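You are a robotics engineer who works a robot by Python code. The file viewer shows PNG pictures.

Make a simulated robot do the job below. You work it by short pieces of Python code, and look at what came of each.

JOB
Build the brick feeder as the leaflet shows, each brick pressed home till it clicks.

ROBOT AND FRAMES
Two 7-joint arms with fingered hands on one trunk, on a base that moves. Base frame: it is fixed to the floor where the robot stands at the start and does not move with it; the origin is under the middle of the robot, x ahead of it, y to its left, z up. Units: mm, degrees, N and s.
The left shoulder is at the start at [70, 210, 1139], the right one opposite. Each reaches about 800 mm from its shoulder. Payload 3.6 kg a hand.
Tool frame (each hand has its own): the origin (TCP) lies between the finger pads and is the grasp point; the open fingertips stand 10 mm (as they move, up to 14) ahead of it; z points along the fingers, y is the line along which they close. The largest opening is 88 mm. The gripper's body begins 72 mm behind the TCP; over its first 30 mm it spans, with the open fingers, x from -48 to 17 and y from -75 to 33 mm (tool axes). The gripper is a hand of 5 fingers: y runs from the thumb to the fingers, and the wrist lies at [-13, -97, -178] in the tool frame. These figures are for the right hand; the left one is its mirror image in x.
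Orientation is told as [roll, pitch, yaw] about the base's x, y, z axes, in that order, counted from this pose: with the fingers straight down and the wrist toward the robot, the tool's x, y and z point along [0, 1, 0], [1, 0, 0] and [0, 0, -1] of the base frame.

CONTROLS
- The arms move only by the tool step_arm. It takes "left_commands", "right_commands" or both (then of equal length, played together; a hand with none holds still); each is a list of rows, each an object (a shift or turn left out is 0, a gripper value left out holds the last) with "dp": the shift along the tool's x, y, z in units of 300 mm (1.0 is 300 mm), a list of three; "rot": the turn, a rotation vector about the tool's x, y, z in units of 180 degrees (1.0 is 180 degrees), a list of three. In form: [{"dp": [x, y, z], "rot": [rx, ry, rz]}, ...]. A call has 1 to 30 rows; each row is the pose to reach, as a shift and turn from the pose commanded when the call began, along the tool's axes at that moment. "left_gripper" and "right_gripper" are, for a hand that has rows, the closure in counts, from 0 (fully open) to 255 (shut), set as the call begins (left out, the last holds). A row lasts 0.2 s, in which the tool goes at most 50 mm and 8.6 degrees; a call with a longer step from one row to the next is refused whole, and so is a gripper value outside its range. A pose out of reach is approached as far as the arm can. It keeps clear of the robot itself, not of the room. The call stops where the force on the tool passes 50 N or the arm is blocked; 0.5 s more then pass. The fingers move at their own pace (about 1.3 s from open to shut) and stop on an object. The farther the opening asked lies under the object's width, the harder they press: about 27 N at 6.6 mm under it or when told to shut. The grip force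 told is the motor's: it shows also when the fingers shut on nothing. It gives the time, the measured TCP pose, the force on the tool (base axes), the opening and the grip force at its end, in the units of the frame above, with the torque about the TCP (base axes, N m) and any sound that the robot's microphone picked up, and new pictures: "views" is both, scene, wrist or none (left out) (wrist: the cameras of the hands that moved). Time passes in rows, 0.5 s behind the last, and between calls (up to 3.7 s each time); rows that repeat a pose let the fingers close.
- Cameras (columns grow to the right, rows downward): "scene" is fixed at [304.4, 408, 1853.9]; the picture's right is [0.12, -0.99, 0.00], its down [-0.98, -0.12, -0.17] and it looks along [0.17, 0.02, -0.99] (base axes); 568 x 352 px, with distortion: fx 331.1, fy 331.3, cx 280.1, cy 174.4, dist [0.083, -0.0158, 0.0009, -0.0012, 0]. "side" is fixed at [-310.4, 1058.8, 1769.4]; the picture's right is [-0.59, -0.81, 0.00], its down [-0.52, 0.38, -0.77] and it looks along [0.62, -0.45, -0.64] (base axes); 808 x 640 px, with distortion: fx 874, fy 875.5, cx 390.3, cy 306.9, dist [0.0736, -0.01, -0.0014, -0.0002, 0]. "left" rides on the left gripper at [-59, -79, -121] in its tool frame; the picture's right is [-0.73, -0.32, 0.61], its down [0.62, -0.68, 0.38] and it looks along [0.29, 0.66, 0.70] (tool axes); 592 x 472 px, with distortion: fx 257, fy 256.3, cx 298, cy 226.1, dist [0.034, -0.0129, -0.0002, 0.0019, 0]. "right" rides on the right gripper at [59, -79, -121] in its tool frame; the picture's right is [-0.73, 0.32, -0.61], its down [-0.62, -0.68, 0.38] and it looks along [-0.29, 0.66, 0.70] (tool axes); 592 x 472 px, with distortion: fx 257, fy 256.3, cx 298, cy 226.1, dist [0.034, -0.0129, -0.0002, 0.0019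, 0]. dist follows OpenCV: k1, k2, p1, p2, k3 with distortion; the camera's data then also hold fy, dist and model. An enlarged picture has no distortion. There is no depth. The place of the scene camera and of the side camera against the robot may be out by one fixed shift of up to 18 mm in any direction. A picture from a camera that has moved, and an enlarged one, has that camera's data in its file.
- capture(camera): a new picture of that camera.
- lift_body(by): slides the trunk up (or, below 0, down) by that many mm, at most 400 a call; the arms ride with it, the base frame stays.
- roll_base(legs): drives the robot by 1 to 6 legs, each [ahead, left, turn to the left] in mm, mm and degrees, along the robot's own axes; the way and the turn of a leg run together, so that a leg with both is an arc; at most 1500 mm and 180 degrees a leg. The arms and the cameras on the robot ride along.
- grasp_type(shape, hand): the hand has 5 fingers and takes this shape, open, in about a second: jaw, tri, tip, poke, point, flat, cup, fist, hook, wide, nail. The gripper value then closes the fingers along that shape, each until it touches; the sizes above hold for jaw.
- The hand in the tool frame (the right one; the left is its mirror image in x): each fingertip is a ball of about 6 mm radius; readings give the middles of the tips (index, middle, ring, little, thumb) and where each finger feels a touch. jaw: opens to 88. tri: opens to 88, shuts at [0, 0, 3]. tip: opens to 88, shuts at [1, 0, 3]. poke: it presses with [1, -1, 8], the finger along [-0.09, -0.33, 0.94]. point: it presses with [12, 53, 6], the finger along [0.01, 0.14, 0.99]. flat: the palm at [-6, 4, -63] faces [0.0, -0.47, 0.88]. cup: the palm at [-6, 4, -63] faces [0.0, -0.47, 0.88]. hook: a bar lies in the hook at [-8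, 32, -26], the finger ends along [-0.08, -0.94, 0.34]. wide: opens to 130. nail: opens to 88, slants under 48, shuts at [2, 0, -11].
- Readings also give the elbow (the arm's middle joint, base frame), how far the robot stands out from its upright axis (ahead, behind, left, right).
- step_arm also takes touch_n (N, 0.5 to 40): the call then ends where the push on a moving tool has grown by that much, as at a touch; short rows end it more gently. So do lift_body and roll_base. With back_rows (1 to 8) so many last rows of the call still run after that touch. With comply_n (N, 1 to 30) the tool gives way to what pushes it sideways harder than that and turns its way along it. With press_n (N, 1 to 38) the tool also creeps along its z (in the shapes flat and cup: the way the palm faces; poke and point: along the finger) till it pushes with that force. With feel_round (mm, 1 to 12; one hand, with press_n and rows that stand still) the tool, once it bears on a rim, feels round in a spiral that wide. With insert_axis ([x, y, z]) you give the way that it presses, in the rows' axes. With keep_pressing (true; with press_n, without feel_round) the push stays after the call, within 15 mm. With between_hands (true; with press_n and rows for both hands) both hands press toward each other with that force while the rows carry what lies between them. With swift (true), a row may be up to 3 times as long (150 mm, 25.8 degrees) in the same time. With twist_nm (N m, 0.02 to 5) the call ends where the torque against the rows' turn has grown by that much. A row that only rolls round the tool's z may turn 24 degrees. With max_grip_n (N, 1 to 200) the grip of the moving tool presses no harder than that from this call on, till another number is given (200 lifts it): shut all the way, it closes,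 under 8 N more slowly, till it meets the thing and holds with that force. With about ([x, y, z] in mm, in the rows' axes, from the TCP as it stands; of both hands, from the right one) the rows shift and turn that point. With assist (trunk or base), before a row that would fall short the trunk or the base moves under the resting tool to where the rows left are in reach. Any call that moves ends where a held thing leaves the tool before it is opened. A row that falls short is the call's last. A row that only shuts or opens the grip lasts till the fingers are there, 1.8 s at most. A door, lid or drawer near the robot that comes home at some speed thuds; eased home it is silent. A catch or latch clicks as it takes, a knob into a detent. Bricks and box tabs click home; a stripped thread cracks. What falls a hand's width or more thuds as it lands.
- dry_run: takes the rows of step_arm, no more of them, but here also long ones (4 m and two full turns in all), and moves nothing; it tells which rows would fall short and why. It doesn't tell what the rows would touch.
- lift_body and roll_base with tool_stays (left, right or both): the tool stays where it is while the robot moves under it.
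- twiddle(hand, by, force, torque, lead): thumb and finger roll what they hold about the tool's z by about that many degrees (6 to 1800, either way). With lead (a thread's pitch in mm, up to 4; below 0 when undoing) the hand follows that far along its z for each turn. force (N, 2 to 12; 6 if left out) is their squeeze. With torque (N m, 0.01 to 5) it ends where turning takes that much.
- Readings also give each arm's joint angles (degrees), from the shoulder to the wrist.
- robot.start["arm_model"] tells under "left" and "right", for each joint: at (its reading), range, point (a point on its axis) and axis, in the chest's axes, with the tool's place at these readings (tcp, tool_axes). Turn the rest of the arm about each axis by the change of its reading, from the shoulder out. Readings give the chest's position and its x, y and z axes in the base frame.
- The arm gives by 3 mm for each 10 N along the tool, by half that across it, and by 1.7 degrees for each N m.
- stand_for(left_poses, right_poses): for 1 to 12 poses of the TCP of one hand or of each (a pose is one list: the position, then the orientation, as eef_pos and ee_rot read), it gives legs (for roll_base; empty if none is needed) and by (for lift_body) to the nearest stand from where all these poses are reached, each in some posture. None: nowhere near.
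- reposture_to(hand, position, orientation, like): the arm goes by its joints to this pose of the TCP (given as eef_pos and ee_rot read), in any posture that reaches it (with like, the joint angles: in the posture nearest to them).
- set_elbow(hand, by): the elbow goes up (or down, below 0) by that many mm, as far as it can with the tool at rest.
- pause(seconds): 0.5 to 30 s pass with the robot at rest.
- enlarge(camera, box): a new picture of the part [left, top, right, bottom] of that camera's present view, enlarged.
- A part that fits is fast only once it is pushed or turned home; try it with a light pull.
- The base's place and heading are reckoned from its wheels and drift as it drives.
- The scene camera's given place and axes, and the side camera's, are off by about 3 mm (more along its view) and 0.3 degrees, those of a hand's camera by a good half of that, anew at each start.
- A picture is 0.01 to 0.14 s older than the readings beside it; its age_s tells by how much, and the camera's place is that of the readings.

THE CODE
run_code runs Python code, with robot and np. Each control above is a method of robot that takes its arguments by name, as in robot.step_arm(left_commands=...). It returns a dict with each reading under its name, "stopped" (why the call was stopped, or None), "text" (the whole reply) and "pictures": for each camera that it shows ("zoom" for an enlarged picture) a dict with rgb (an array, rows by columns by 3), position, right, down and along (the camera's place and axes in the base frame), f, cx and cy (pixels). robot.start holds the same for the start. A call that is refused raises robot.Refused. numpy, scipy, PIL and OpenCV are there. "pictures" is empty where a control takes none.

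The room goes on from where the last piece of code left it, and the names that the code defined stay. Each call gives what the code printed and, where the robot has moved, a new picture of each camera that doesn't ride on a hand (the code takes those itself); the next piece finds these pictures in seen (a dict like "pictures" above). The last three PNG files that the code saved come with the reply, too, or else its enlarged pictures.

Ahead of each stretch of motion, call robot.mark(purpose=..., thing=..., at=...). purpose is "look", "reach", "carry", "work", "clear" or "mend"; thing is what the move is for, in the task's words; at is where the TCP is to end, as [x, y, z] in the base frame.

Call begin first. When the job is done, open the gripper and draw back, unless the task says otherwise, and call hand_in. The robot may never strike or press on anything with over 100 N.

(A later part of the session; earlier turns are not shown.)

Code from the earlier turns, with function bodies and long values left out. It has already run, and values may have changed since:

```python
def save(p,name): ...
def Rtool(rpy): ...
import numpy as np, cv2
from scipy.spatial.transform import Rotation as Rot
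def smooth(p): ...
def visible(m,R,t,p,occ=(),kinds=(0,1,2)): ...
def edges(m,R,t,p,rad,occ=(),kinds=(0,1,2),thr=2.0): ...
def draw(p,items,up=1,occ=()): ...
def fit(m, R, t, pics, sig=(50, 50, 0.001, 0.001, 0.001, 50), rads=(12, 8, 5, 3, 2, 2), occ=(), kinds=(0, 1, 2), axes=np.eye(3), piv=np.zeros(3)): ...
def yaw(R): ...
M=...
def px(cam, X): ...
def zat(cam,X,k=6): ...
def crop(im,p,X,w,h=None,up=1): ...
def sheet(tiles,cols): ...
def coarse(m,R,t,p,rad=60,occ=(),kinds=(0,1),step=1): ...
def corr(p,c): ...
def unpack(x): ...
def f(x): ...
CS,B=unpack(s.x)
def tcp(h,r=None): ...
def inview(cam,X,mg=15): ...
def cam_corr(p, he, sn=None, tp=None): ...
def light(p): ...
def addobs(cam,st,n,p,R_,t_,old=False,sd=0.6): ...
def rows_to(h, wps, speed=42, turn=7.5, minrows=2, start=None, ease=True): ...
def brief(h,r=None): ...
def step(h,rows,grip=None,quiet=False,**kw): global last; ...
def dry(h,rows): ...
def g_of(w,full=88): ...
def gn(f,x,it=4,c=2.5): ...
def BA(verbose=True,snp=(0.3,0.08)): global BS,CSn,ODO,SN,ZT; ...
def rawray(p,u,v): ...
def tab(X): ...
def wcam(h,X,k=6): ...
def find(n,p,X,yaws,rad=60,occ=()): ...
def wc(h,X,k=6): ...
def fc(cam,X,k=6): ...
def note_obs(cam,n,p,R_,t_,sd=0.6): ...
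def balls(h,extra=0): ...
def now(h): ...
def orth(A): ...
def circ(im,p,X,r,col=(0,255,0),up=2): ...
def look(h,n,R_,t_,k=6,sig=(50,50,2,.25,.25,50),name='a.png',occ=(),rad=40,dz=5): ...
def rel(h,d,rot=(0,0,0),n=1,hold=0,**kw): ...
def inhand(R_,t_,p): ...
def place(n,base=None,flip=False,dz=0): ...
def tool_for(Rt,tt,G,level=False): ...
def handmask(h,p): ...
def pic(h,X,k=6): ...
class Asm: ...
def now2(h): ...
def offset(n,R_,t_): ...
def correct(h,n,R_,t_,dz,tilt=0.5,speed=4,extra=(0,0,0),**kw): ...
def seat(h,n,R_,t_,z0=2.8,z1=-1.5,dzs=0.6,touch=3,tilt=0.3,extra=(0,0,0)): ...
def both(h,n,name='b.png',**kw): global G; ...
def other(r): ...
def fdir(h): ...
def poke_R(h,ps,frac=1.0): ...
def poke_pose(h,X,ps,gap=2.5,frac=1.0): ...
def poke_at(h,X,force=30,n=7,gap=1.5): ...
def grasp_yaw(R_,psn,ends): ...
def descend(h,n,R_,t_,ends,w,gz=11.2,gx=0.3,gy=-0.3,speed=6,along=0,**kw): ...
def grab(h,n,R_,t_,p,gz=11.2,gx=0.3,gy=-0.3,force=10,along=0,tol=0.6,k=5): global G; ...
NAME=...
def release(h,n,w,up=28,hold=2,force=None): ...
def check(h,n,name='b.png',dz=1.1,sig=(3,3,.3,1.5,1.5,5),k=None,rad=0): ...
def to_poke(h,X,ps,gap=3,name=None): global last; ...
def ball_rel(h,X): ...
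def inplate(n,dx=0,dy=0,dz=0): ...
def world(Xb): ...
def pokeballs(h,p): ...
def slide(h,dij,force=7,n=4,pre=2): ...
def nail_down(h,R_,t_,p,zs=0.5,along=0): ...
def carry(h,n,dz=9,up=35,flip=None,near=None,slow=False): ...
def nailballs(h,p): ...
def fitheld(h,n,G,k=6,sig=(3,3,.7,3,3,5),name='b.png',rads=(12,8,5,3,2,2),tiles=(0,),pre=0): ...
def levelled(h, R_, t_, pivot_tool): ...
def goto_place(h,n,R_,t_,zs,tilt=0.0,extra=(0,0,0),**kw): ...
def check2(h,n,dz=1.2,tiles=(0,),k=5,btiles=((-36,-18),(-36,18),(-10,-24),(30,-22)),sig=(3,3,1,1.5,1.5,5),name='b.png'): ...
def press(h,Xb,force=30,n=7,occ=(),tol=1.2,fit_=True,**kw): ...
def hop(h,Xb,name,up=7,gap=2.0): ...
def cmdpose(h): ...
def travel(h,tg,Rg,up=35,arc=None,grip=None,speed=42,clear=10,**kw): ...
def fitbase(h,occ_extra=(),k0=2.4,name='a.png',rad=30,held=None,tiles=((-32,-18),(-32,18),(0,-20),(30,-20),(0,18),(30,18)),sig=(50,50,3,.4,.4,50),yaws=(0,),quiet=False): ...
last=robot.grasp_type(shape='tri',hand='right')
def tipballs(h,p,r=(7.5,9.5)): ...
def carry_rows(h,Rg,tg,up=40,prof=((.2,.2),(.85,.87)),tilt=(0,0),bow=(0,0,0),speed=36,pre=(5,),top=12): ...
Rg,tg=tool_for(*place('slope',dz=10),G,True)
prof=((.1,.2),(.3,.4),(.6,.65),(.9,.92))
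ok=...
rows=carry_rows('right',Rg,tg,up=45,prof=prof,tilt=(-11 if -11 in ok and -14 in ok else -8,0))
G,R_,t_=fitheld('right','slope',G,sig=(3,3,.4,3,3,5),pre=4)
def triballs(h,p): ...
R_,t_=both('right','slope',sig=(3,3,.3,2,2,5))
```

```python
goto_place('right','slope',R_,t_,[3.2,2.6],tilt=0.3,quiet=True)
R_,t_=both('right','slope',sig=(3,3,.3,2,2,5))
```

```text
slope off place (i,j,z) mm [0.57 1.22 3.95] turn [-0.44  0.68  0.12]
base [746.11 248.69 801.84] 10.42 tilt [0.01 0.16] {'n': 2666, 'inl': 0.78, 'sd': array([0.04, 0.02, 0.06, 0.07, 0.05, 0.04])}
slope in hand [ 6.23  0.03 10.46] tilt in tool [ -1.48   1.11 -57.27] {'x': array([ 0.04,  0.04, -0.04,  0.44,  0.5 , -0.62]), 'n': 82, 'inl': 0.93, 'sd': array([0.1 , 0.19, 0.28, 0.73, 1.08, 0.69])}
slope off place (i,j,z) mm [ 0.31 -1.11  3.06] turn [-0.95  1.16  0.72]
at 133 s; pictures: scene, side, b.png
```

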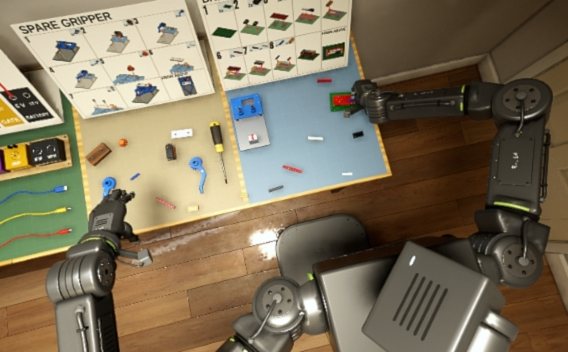

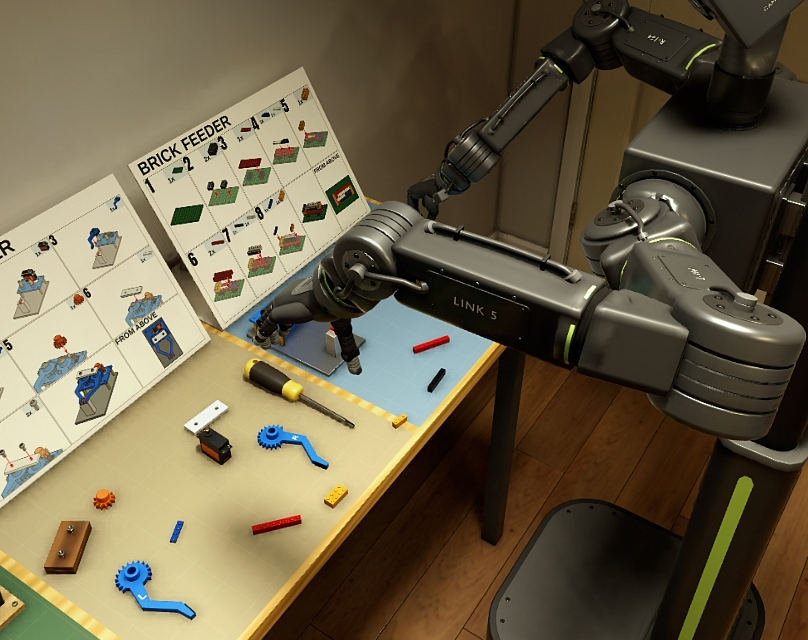

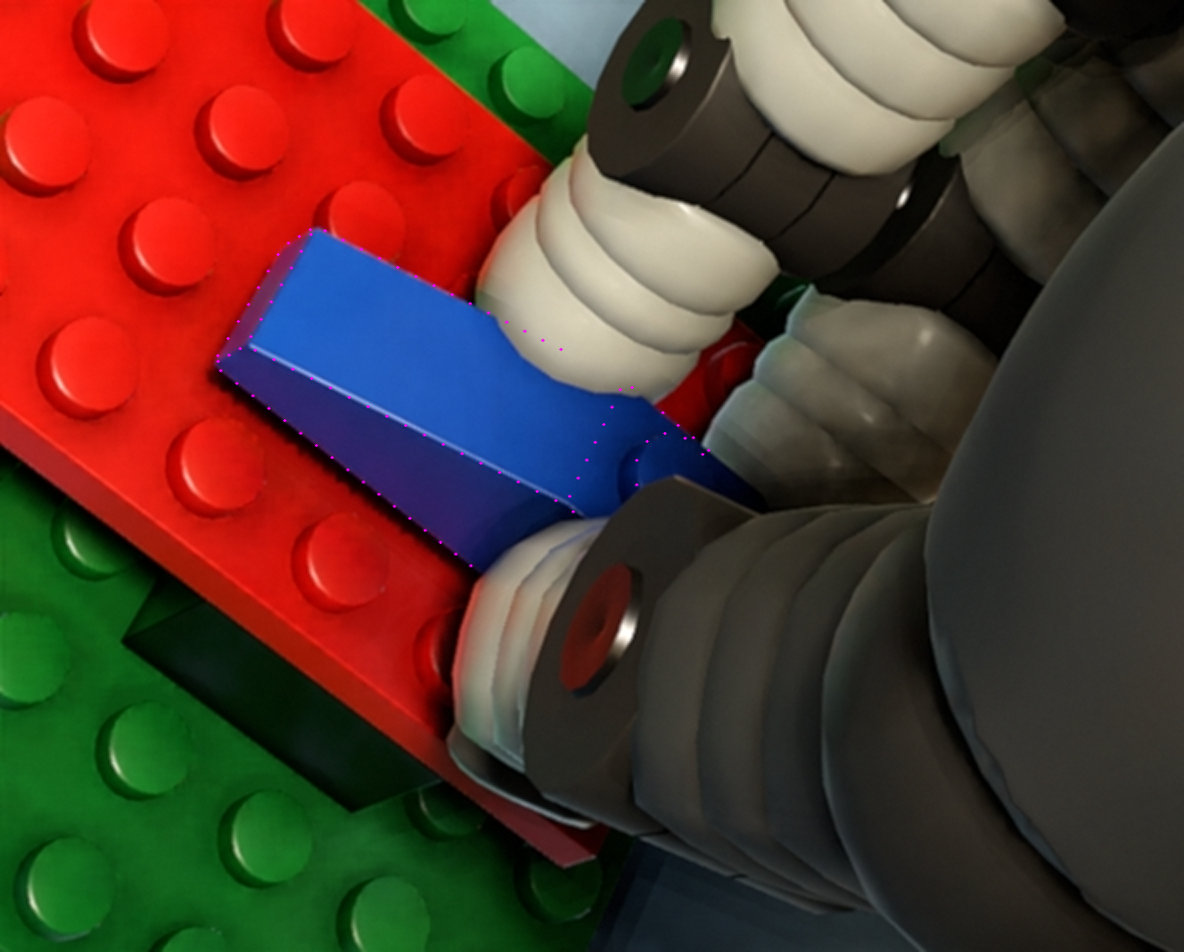

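```python
print(now2('right')[1],last['right_eef_pos'])
R_,t_=both('right','slope',sig=(3,3,.3,2,2,5),name=None)
print(robot.capture(camera='right')['text'])
```

```text
[746.69 217.9  831.48] [746.6, 218.9, 829.2]
base [746.11 248.69 801.84] 10.43 tilt [0.01 0.16] {'n': 2657, 'inl': 0.79, 'sd': array([0.04, 0.02, 0.06, 0.07, 0.05, 0.04])}
slope in hand [ 6.26 -0.   10.42] tilt in tool [ -1.66   1.21 -57.26] {'x': array([ 0.01, -0.02, -0.04,  0.1 ,  0.18, -0.13]), 'n': 82, 'inl': 0.91, 'sd': array([0.1 , 0.19, 0.28, 0.71, 1.12, 0.71])}
slope off place (i,j,z) mm [ 0.27 -1.15  3.1 ] turn [-1.05  1.33  0.85]
taken
at 133 s; pictures: 1065_zoom.png, 1067_zoom.png, 1070_zoom.png
```

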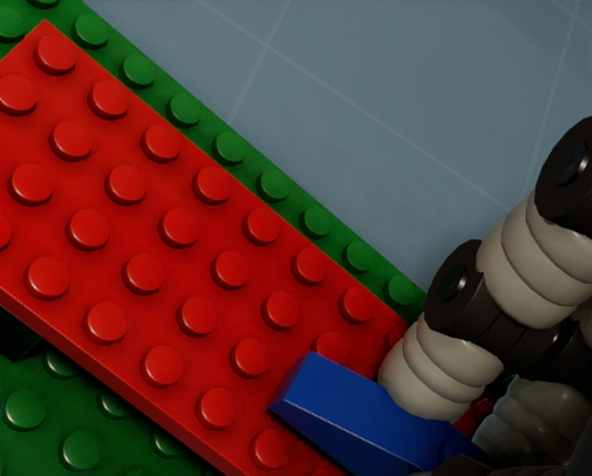

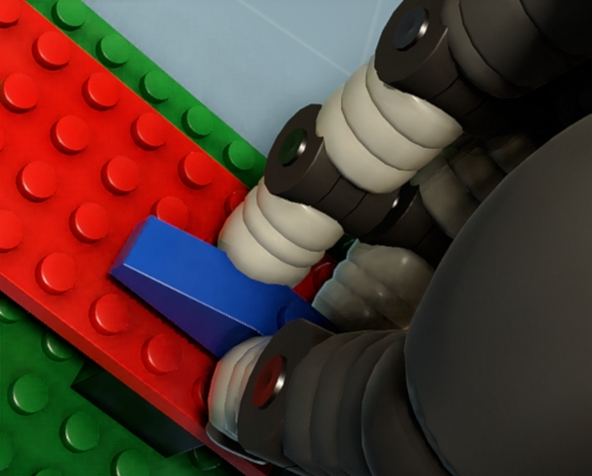

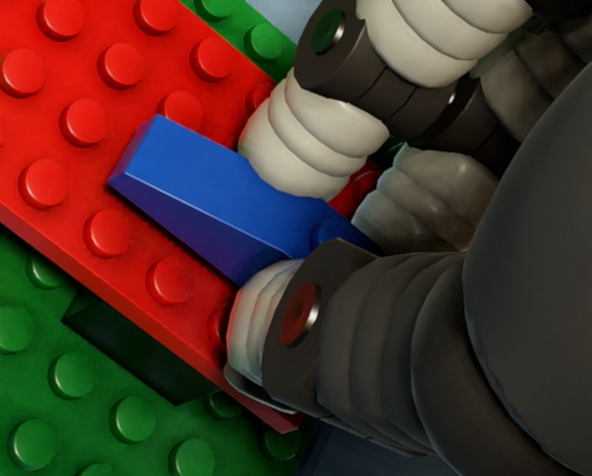

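```python
def trim(h,n,R_,t_,zs,gain=0.7,tilt=0.0,ygain=0.7,bias=(0,0),**kw):
    o=offset(n,R_,t_);Rb=B['base'][0];Rn,tn=now2(h)
    dR=Rot.from_rotvec(-Rb@np.radians(o[0]*[tilt,tilt,ygain])).as_matrix();rows=[]
    for z in zs:
        d=Rb@np.r_[-gain*(o[1][:2]-bias),z-o[1][2]];tg=t_+d-dR@(t_-tn)
        rows.append(dict(dp=(Rn.T@(tg-tn)/300).tolist(),rot=(Rn.T@Rot.from_matrix(dR).as_rotvec()/np.pi).tolist()))
    return step(h,rows,**kw)
trim('right','slope',R_,t_,[2.7,2.2,1.8],gain=0.8,ygain=0.5)
R_,t_=both('right','slope',sig=(3,3,.3,2,2,5))
```

```text
slope off place (i,j,z) mm [ 0.27 -1.15  3.1 ] turn [-1.05  1.33  0.85]
t 133.9 stop None pos [747.4, 218.6, 829.3] rot [-0.9, -0.1, 11.3] F [-0.2, 1.1, 0.7] M [0.01, 0.01, 0.03] gap 0.5 grip 6.3
  tips [[8.2, 7.9, 3.7], [-7.9, 7.1, 4.2], [-21.3, -4.1, -55.0], [-30.7, -5.4, -59.1], [0.3, -9.5, 2.4]] q [90.6, 32.8, -125.1, 98.1, 39.5, -55.9, 102.4]
   right_touch [[7.6, 3.7, 4.4], [-6.9, 3.6, 3.6], None, None, [0.5, -4.3, 2.9]]
   right joints allow a turn about the tool's z of [90.0, -50.0]
base [746.56 250.49 801.07] 10.4 tilt [-0.08  0.03] {'n': 2609, 'inl': 0.78, 'sd': array([0.04, 0.02, 0.06, 0.07, 0.05, 0.04])}
slope in hand [ 6.27 -0.03 10.38] tilt in tool [ -1.67   1.25 -57.26] {'x': array([ 0.01, -0.02, -0.04,  0.04,  0.01,  0.01]), 'n': 82, 'inl': 0.93, 'sd': array([0.1 , 0.19, 0.28, 0.71, 1.08, 0.68])}
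slope off place (i,j,z) mm [ 0.8  -0.14  2.35] turn [-1.15  0.76  0.32]
at 134 s; pictures: scene, side, b.png
```

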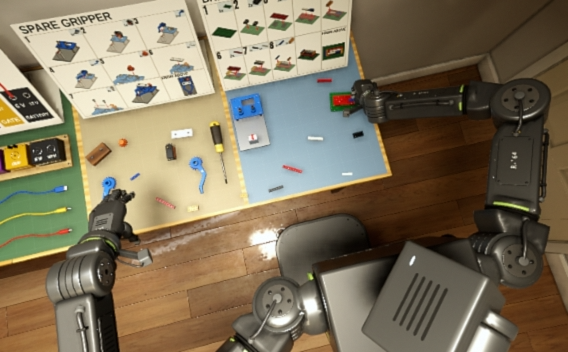

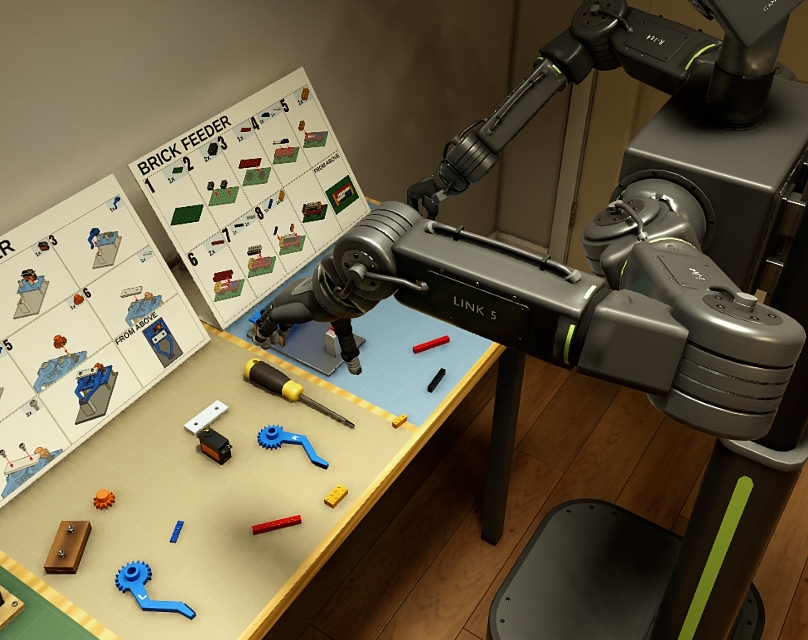

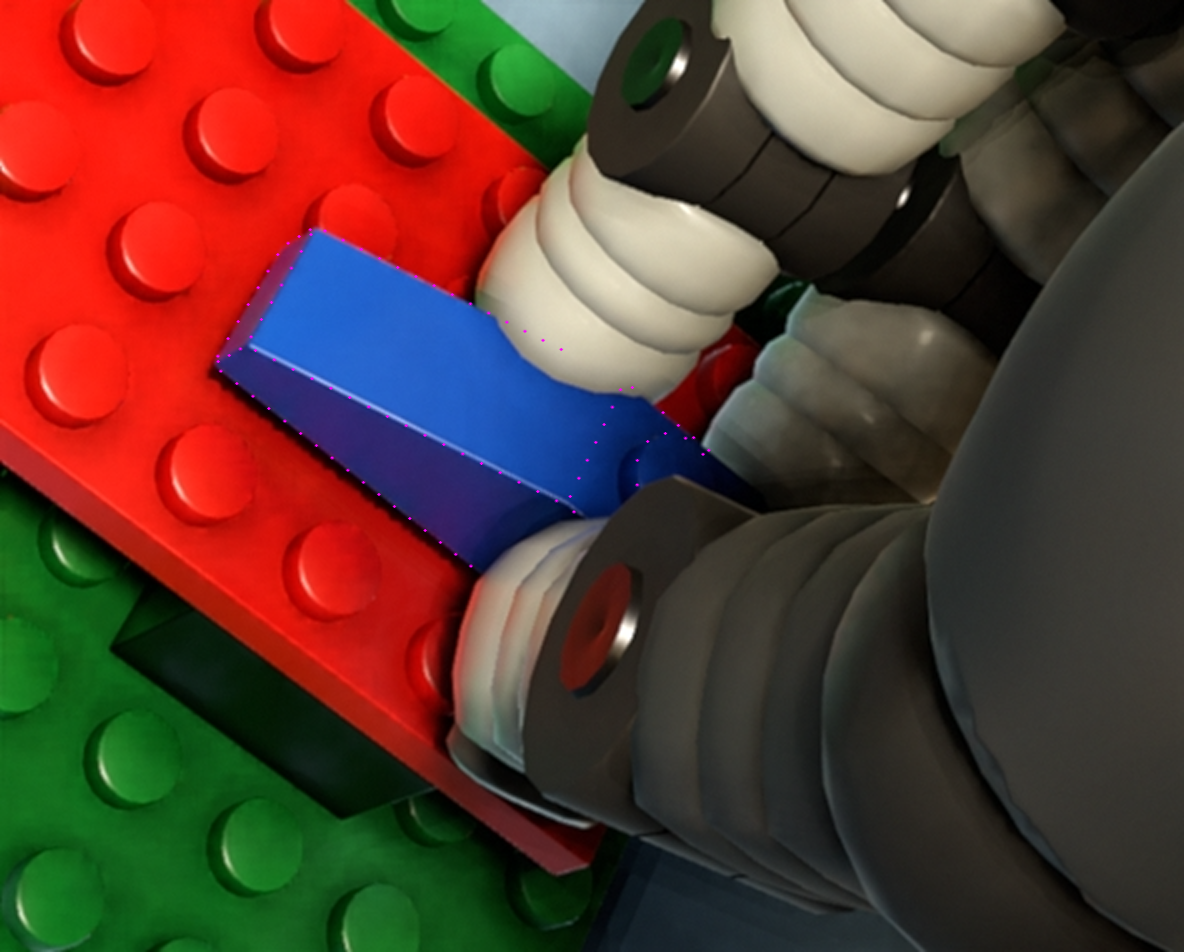

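```python
trim('right','slope',R_,t_,[2.2,1.7,1.3],gain=1.0,ygain=0.5)
R_,t_=both('right','slope',sig=(3,3,.3,2,2,5))
```

```text
slope off place (i,j,z) mm [ 0.8  -0.14  2.35] turn [-1.15  0.76  0.32]
t 134.6 stop None pos [747.6, 219.4, 829.0] rot [-0.9, -0.1, 11.3] F [0.3, 0.8, -0.4] M [0.01, 0.02, 0.01] gap 0.5 grip 6.3
  tips [[8.2, 7.9, 3.7], [-7.9, 7.1, 4.2], [-21.3, -4.1, -55.0], [-30.7, -5.4, -59.1], [0.3, -9.5, 2.4]] q [90.5, 32.7, -125.1, 98.0, 39.5, -55.9, 102.5]
   right_touch [[8.4, 3.9, 4.6], [-6.1, 3.1, 3.6], None, None, [0.1, -3.0, 3.4]]
   right joints allow a turn about the tool's z of [90.0, -50.0]
base [745.64 249.97 800.93] 10.48 tilt [0.1  0.15] {'n': 2603, 'inl': 0.79, 'sd': array([0.04, 0.02, 0.06, 0.07, 0.05, 0.04])}
slope in hand [ 6.26 -0.04 10.36] tilt in tool [ -1.62   1.22 -57.26] {'x': array([ 0.  , -0.01, -0.02, -0.03, -0.05,  0.02]), 'n': 81, 'inl': 0.94, 'sd': array([0.1 , 0.19, 0.28, 0.72, 1.12, 0.71])}
slope off place (i,j,z) mm [-0.24 -0.35  1.88] turn [-1.11  0.73  0.3 ]
at 135 s; pictures: scene, side, b.png
```

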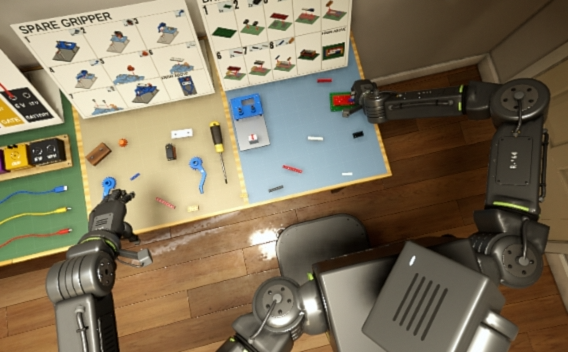

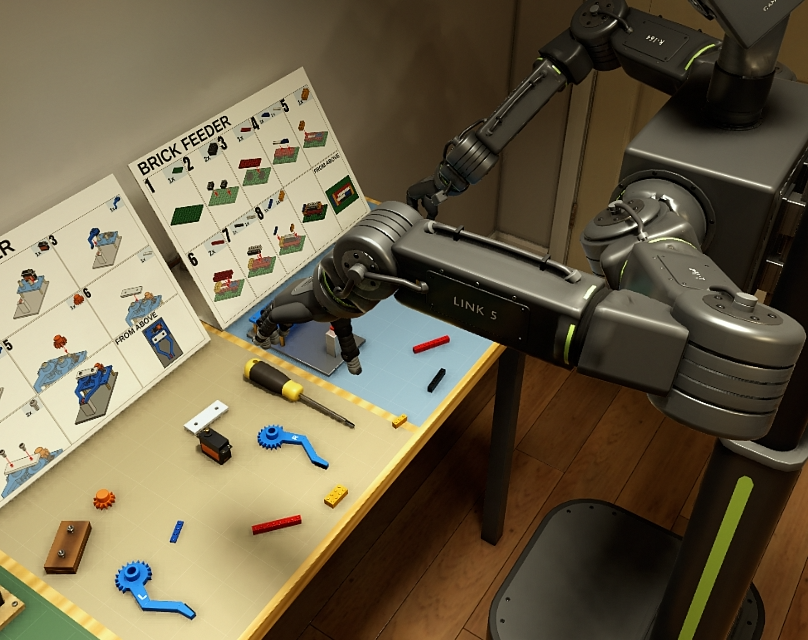

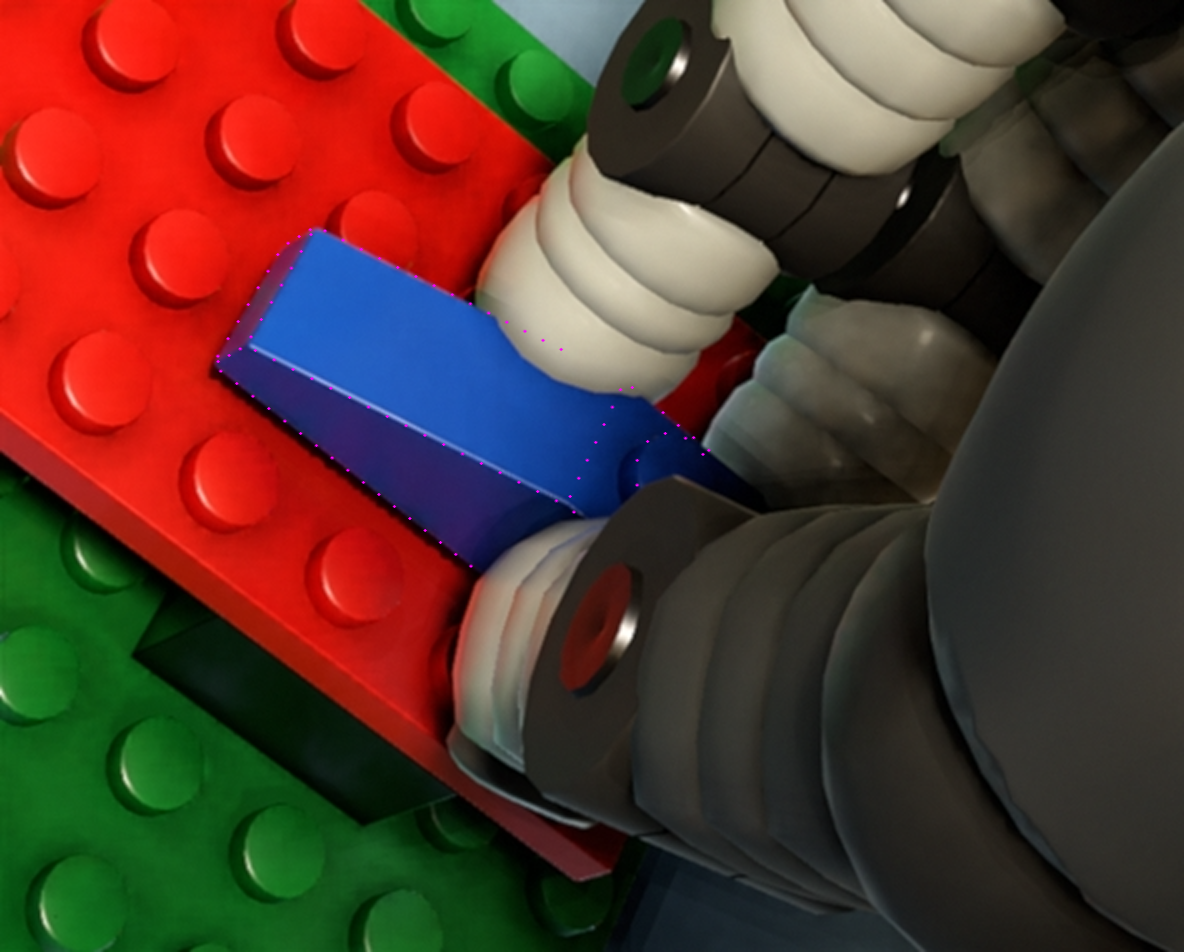

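```python
robot.mark(purpose='work',thing=NAME['slope'],at=(now2('right')[1]-[0,0,1]).tolist())
rel('right',[0,0,1.2],n=2)
R_,t_=both('right','slope',sig=(3,3,.3,2,2,5),name=None)
release('right','slope',20,up=26)
R_,t_=check2('right','slope',dz=1.4,k=6,sig=(3,3,.3,1.5,1.5,5))
```

```text
t 135.2 stop None pos [748.7, 217.5, 827.3] rot [-0.9, -0.1, 11.3] F [0.5, 0.4, 2.0] M [0.01, -0.04, -0.01] gap 1.0 grip 6.3
  tips [[8.2, 7.9, 3.7], [-7.9, 7.1, 4.2], [-21.3, -4.1, -55.0], [-30.7, -5.4, -59.1], [-0.4, -7.9, 3.1]] q [90.3, 32.7, -125.0, 97.8, 39.4, -55.7, 102.4]
   right_touch [[8.2, 4.8, 5.5], [-6.5, 4.0, 4.0], None, None, [0.0, -4.0, 2.9]]
   right joints allow a turn about the tool's z of [90.0, -50.0]
base [745.18 249.63 800.39] 10.49 tilt [0.08 0.14] {'n': 2614, 'inl': 0.77, 'sd': array([0.04, 0.02, 0.06, 0.07, 0.05, 0.04])}
slope in hand [ 6.22 -0.2  10.34] tilt in tool [ -1.05   1.76 -57.26] {'x': array([ 0.02, -0.09, -0.02,  0.54, -0.57,  0.08]), 'n': 79, 'inl': 0.92, 'sd': array([0.1 , 0.19, 0.29, 0.74, 1.11, 0.71])}
slope off place (i,j,z) mm [0.08 0.25 1.2 ] turn [-1.6   0.19  0.21]
t 137.9 stop None pos [747.2, 219.1, 852.0] rot [-0.9, -0.1, 11.3] F [0.5, -0.1, -0.4] M [-0.02, -0.02, 0.01] gap 20.0 grip 0.1
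  tips [[8.3, 15.9, 3.7], [-6.7, 15.8, 2.8], [-21.7, -6.0, -46.6], [-29.8, -6.9, -52.2], [0.1, -17.4, 3.3]] q [93.7, 33.6, -125.2, 100.4, 42.1, -56.8, 101.2]
   right joints allow a turn about the tool's z of [90.0, -50.0]
base [749.75 249.21 800.52] 12.19 tilt [0.01 0.14] {'n': 2108, 'inl': 0.78, 'sd': array([0.04, 0.02, 0.08, 0.08, 0.07, 0.04])}
{'x': array([ 0.12,  0.05, -0.  ,  3.06,  0.64, -0.31]), 'n': 124, 'inl': 0.96, 'sd': array([0.16, 0.18, 0.28, 0.61, 1.08, 0.59])}
slope off place (i,j,z) mm [0.12 0.05 1.4 ] turn [ 3.06  0.64 -0.31]
at 138 s; pictures: scene, side, a.png, b.png
```

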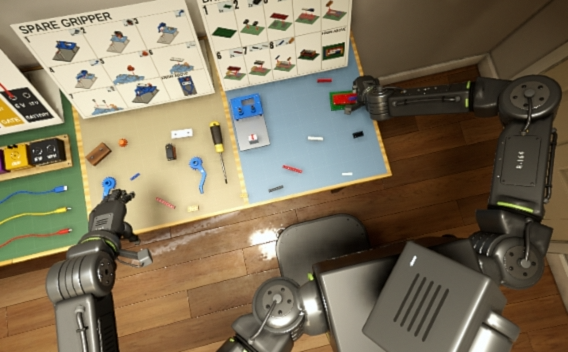

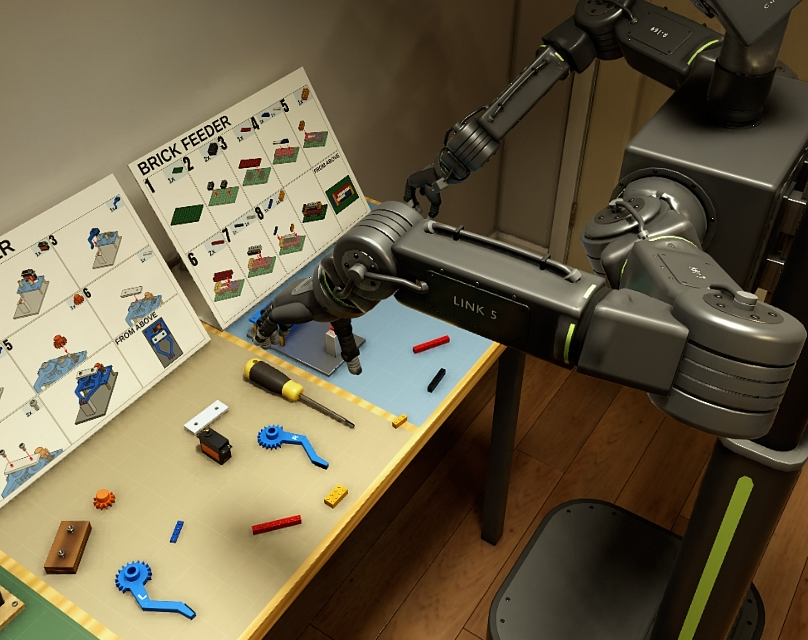

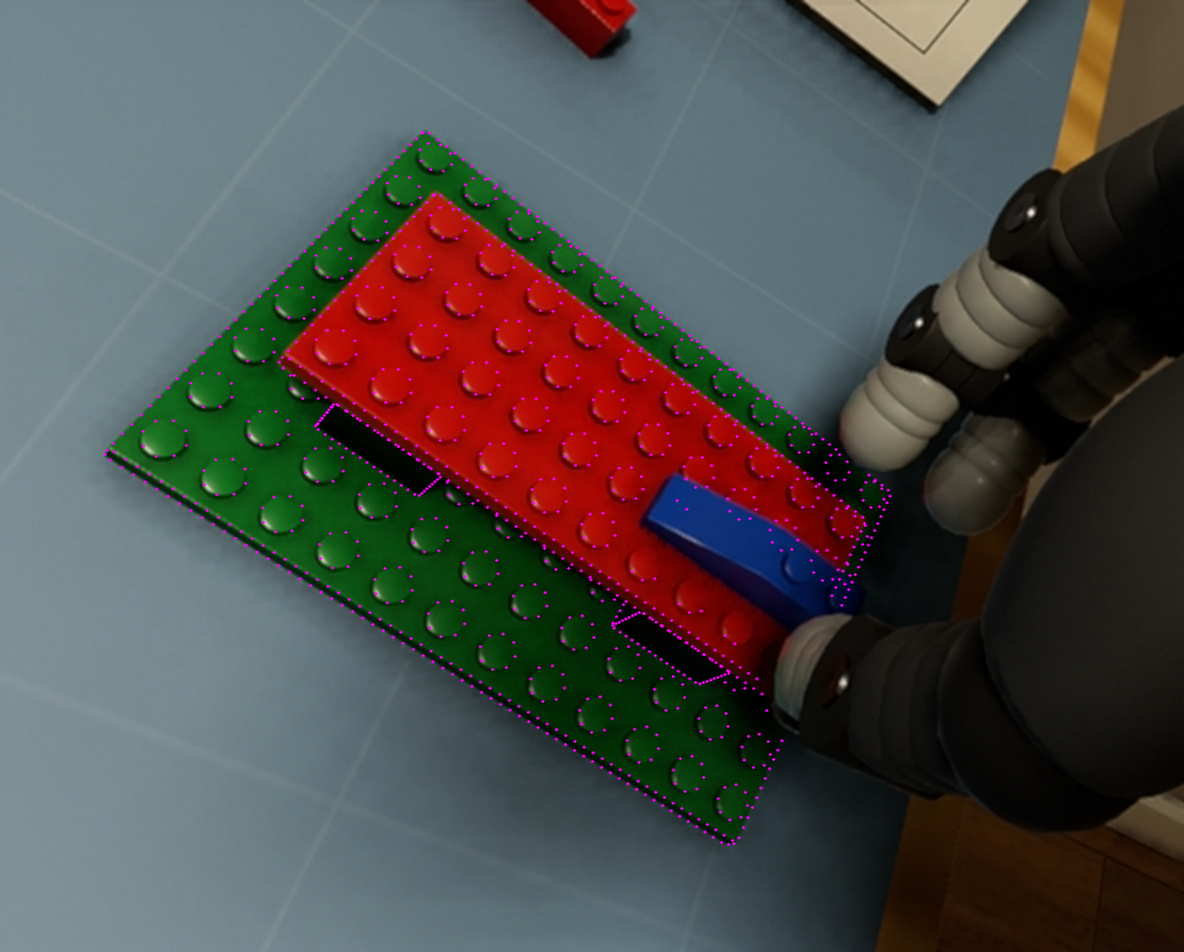

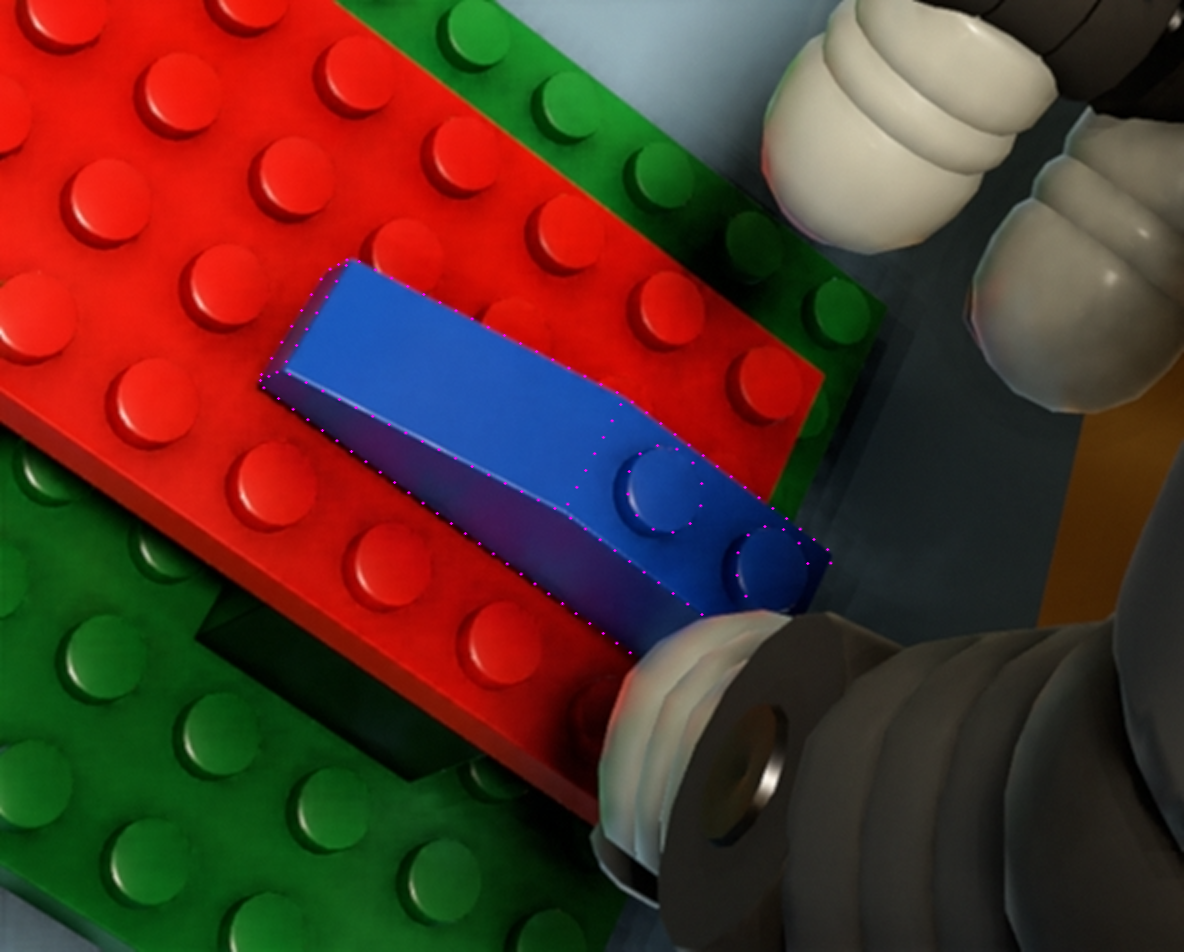

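```python
Xb=inplate('slope',3.2,-0.3)
to_poke('right',world(Xb),12,name=NAME['slope'])
press('right',Xb,force=32,n=7,occ=[(M['slope'],)+place('slope',dz=1.3)],tol=0.9)
save(pic('right',world(Xb),4),'a.png')
```

```text
base [750.1  250.85 800.01] 12.13 tilt [0.08 0.24] {'n': 2781, 'inl': 0.79, 'sd': array([0.06, 0.02, 0.06, 0.06, 0.04, 0.05])}
ball over point [-0.87  1.    8.19] [2.0, 0.4, 3.2]
t 143.2 stop None pos [750.7, 220.9, 831.7] rot [6.4, -20.2, 10.3] F [1.0, -1.8, 30.1] M [0.1, -0.04, -0.02] gap 0.0 grip 0.1
  tips [[2.0, 0.4, 3.2], [-7.7, -2.7, -39.5], [-21.8, -5.8, -47.4], [-30.6, -7.3, -51.3], [4.8, -2.1, -35.1]] q [82.8, 37.1, -124.6, 104.5, 4.8, -64.0, 124.2]
   left_mean force [0.08, 0.23, 0.05]
   right_mean force [0.52, -0.91, 19.4]
   right_touch [[1.7, 0.2, 4.6], None, None, None, None]
   right joints allow a turn about the tool's z of [70.0, -350.0]
   heard click
['heard: click']
at 143 s; pictures: scene, side, a.png
```

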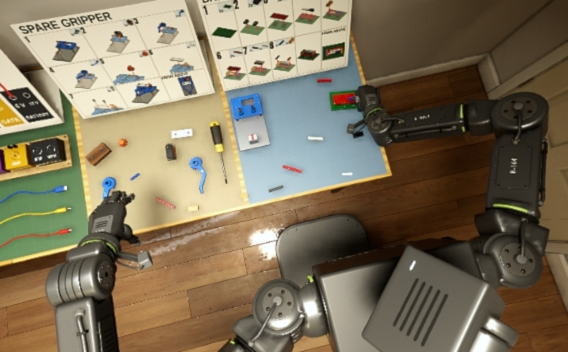

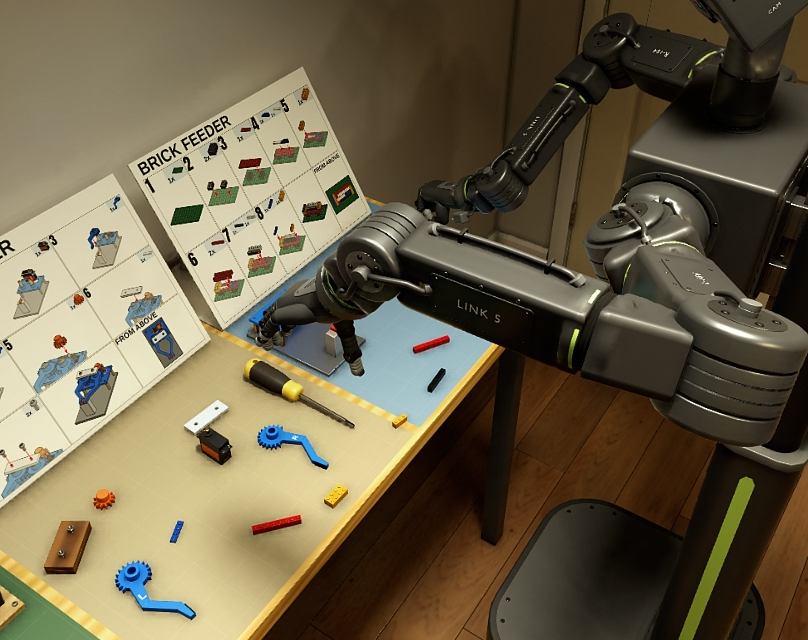

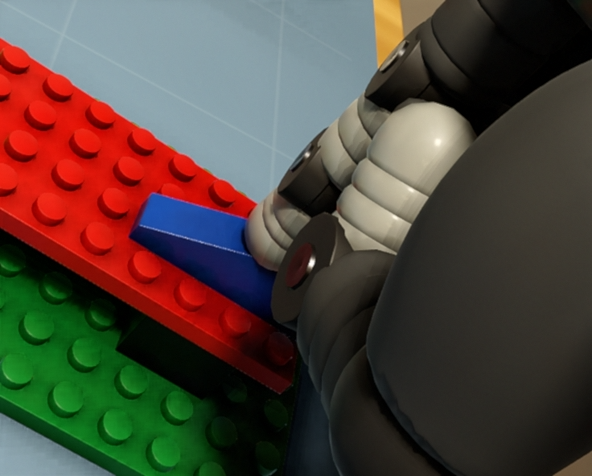

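```python
DONE=['blk1','blk2','red','slope'];A=Asm(DONE)
ps_=yaw(B['tile'][0])+90;print(ps_,B['tile'][1])
Rn,tn=cmdpose('right');Rg=Rtool([0,0,ps_])
for extra in([(B['tile'][1]+[0,0,30],Rg)],[(B['tile'][1]+[0,0,30],Rg),(B['tile'][1]+[0,0,-4],Rg)]):
    rows=rows_to('right',[(tn+[0,0,45],Rn),(B['tile'][1]+[20,0,65],Rg)]+extra,start=(Rn,tn));dry('right',rows)
```

```text
9.073945283242963 [505.17 219.65 799.12]
every row is in reach
right fingertips at the last pose, as now bent (base frame): [[507.0, 220.0, 827.0], [505.0, 209.0, 869.0], [504.0, 196.0, 877.0], [505.0, 186.0, 882.0], [504.0, 222.0, 865.0]]
every row is in reach
right fingertips at the last pose, as now bent (base frame): [[507.0, 219.0, 793.0], [505.0, 209.0, 835.0], [504.0, 196.0, 843.0], [505.0, 186.0, 848.0], [504.0, 222.0, 831.0]]
at 143 s; pictures: scene, side
```

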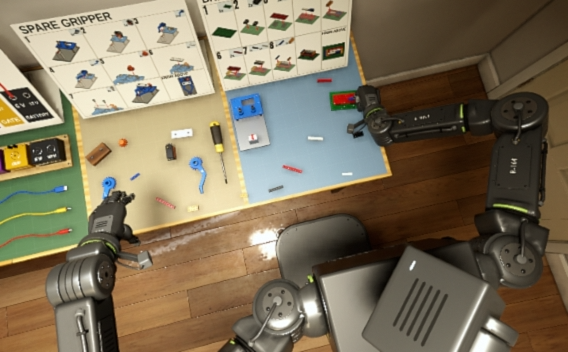

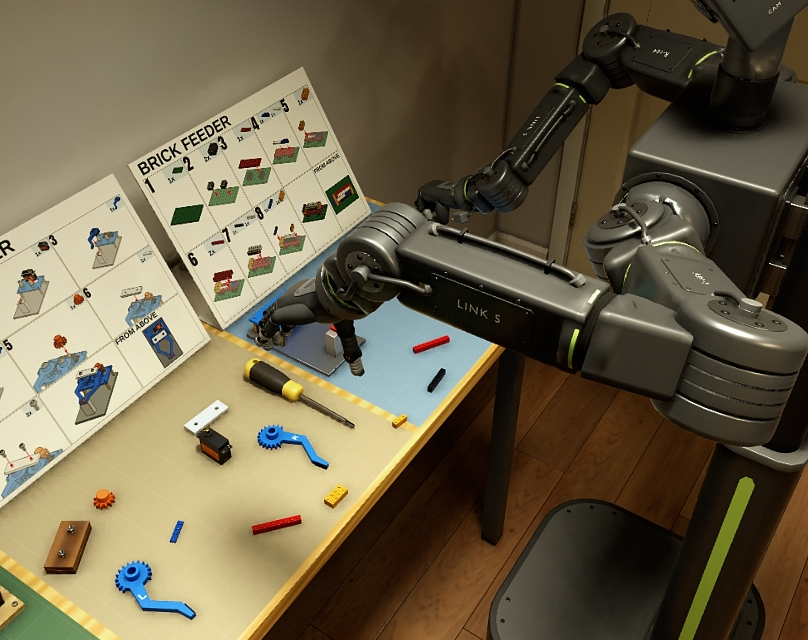

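```python
robot.mark(purpose='reach',thing=NAME['tile'],at=(B['tile'][1]+[0,0,-3]).tolist())
travel('right',B['tile'][1]+[0,0,30],Rg,up=30)
last=robot.grasp_type(shape='nail',hand='right');brief('right')
R_,t_,p=look('right','tile',*B['tile'],k=5,rad=60)
```

```text
10 rows
t 145.8 stop None pos [507.3, 217.4, 828.4] rot [-0.4, 0.6, 9.2] F [-0.8, 0.1, -0.4] M [0.0, 0.04, 0.0] gap 0.0 grip 0.0
  tips [[2.7, -0.7, 2.3], [-7.7, -2.7, -39.5], [-21.8, -5.8, -47.4], [-30.6, -7.3, -51.3], [5.3, -3.2, -34.4]] q [99.0, 4.9, -142.4, 134.1, 37.9, -81.5, 157.5]
   right joints allow a turn about the tool's z of [20.0, -90.0]
t 146.7 stop None pos [507.4, 217.5, 828.2] rot [-0.4, 0.7, 9.2] F [-0.4, 0.0, 0.2] M [0.01, 0.01, 0.03] gap 79.9 grip 0.0
  tips [[0.1, 46.8, 3.3], [-7.7, -2.7, -39.5], [-21.8, -5.8, -47.4], [-30.6, -7.3, -51.3], [1.2, -47.4, 1.4]] q [99.0, 4.9, -142.4, 134.0, 37.9, -81.4, 157.4]
tile [506.   218.19 799.61] -80.53 {'x': array([-0.41,  0.26,  0.5 , -0.02, -0.02,  0.4 ]), 'n': 123, 'inl': 0.9, 'sd': array([0.35, 0.19, 0.61, 0.24, 0.24, 0.25])}
  tool [507.32 218.22 827.76] [-0.54  0.52  9.26] in tool [ 0.45 -1.05 28.15] rel yaw -89.79
at 147 s; pictures: scene, side, a.png
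```

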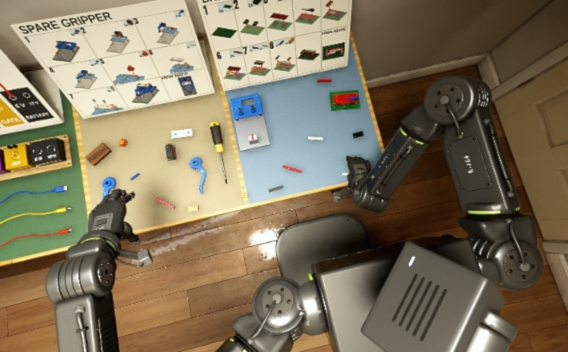

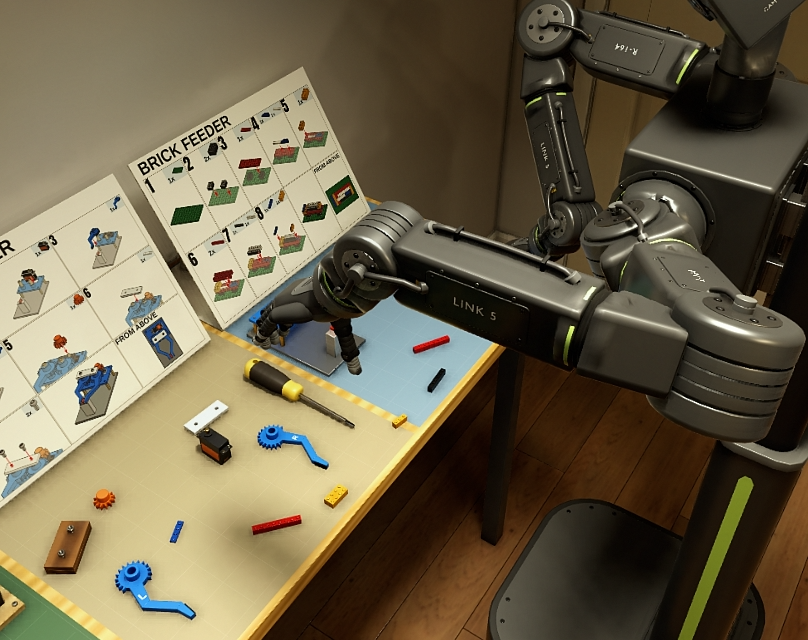

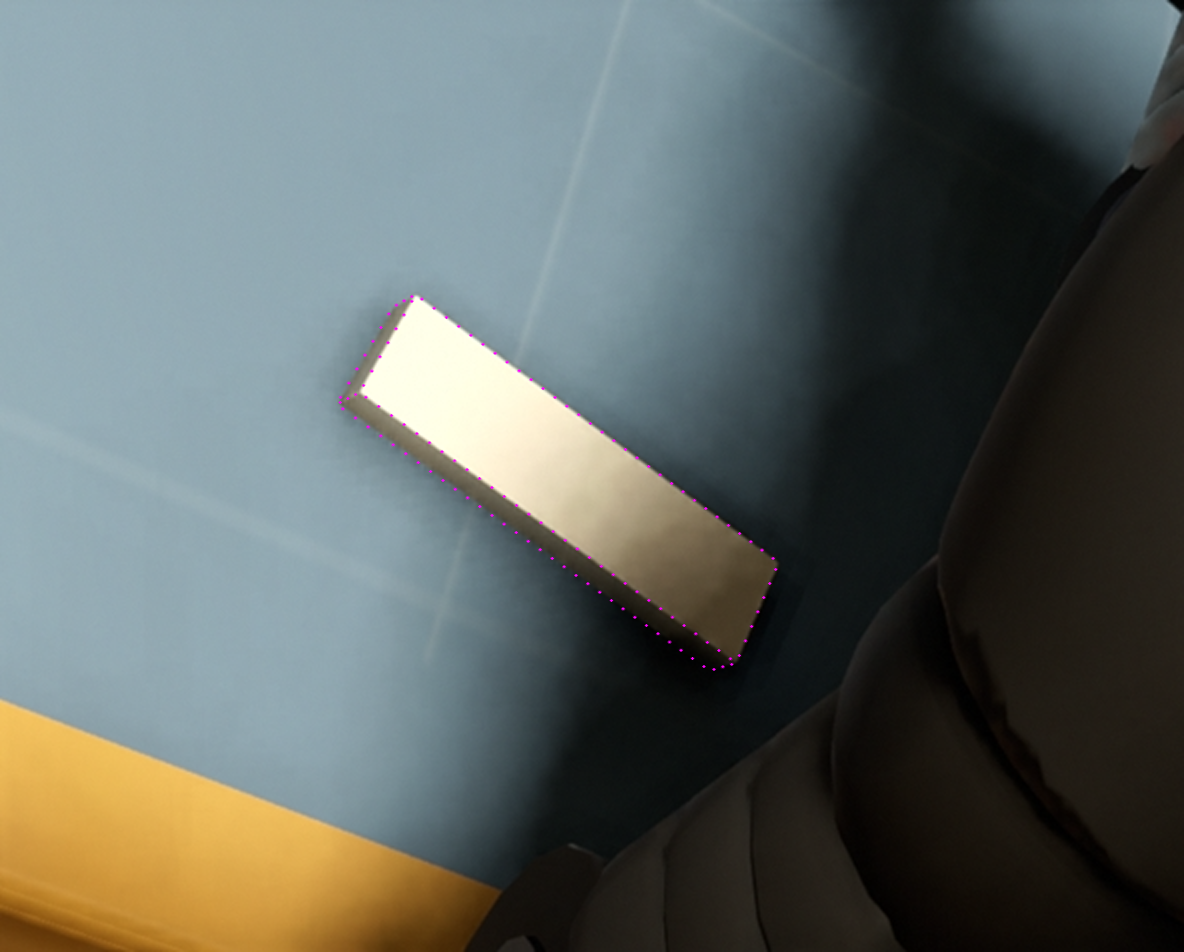

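```python
descend('right','tile',R_,t_,False,18,gz=-1.0,gx=-1.0,gy=0,speed=4.5)
R_,t_,p=look('right','tile',R_,t_,k=5,rad=30,sig=(50,50,1.2,.25,.25,50),dz=3)
```

```text
t 149.0 stop None pos [504.9, 217.6, 800.9] rot [0.0, 0.1, 9.1] F [0.0, -0.2, -0.2] M [-0.02, 0.02, 0.02] gap 17.9 grip 0.0
  tips [[2.0, 14.5, -10.1], [-8.5, -3.7, -41.0], [-21.8, -5.8, -47.4], [-30.0, -7.0, -51.3], [1.1, -16.1, -12.1]] q [96.1, 1.3, -146.0, 130.8, 35.1, -80.6, 161.4]
   right joints allow a turn about the tool's z of [10.0, -90.0]
tile [504.88 217.67 799.85] -80.32 {'x': array([-0.21,  0.12,  0.24, -0.  , -0.03,  0.21]), 'n': 71, 'inl': 0.93, 'sd': array([0.71, 0.24, 0.97, 0.25, 0.25, 0.45])}
  tool [502.93 217.82 800.99] [-0.19  0.08  9.27] in tool [-0.46  1.9   1.13] rel yaw -89.6
at 149 s; pictures: scene, side, a.png
```

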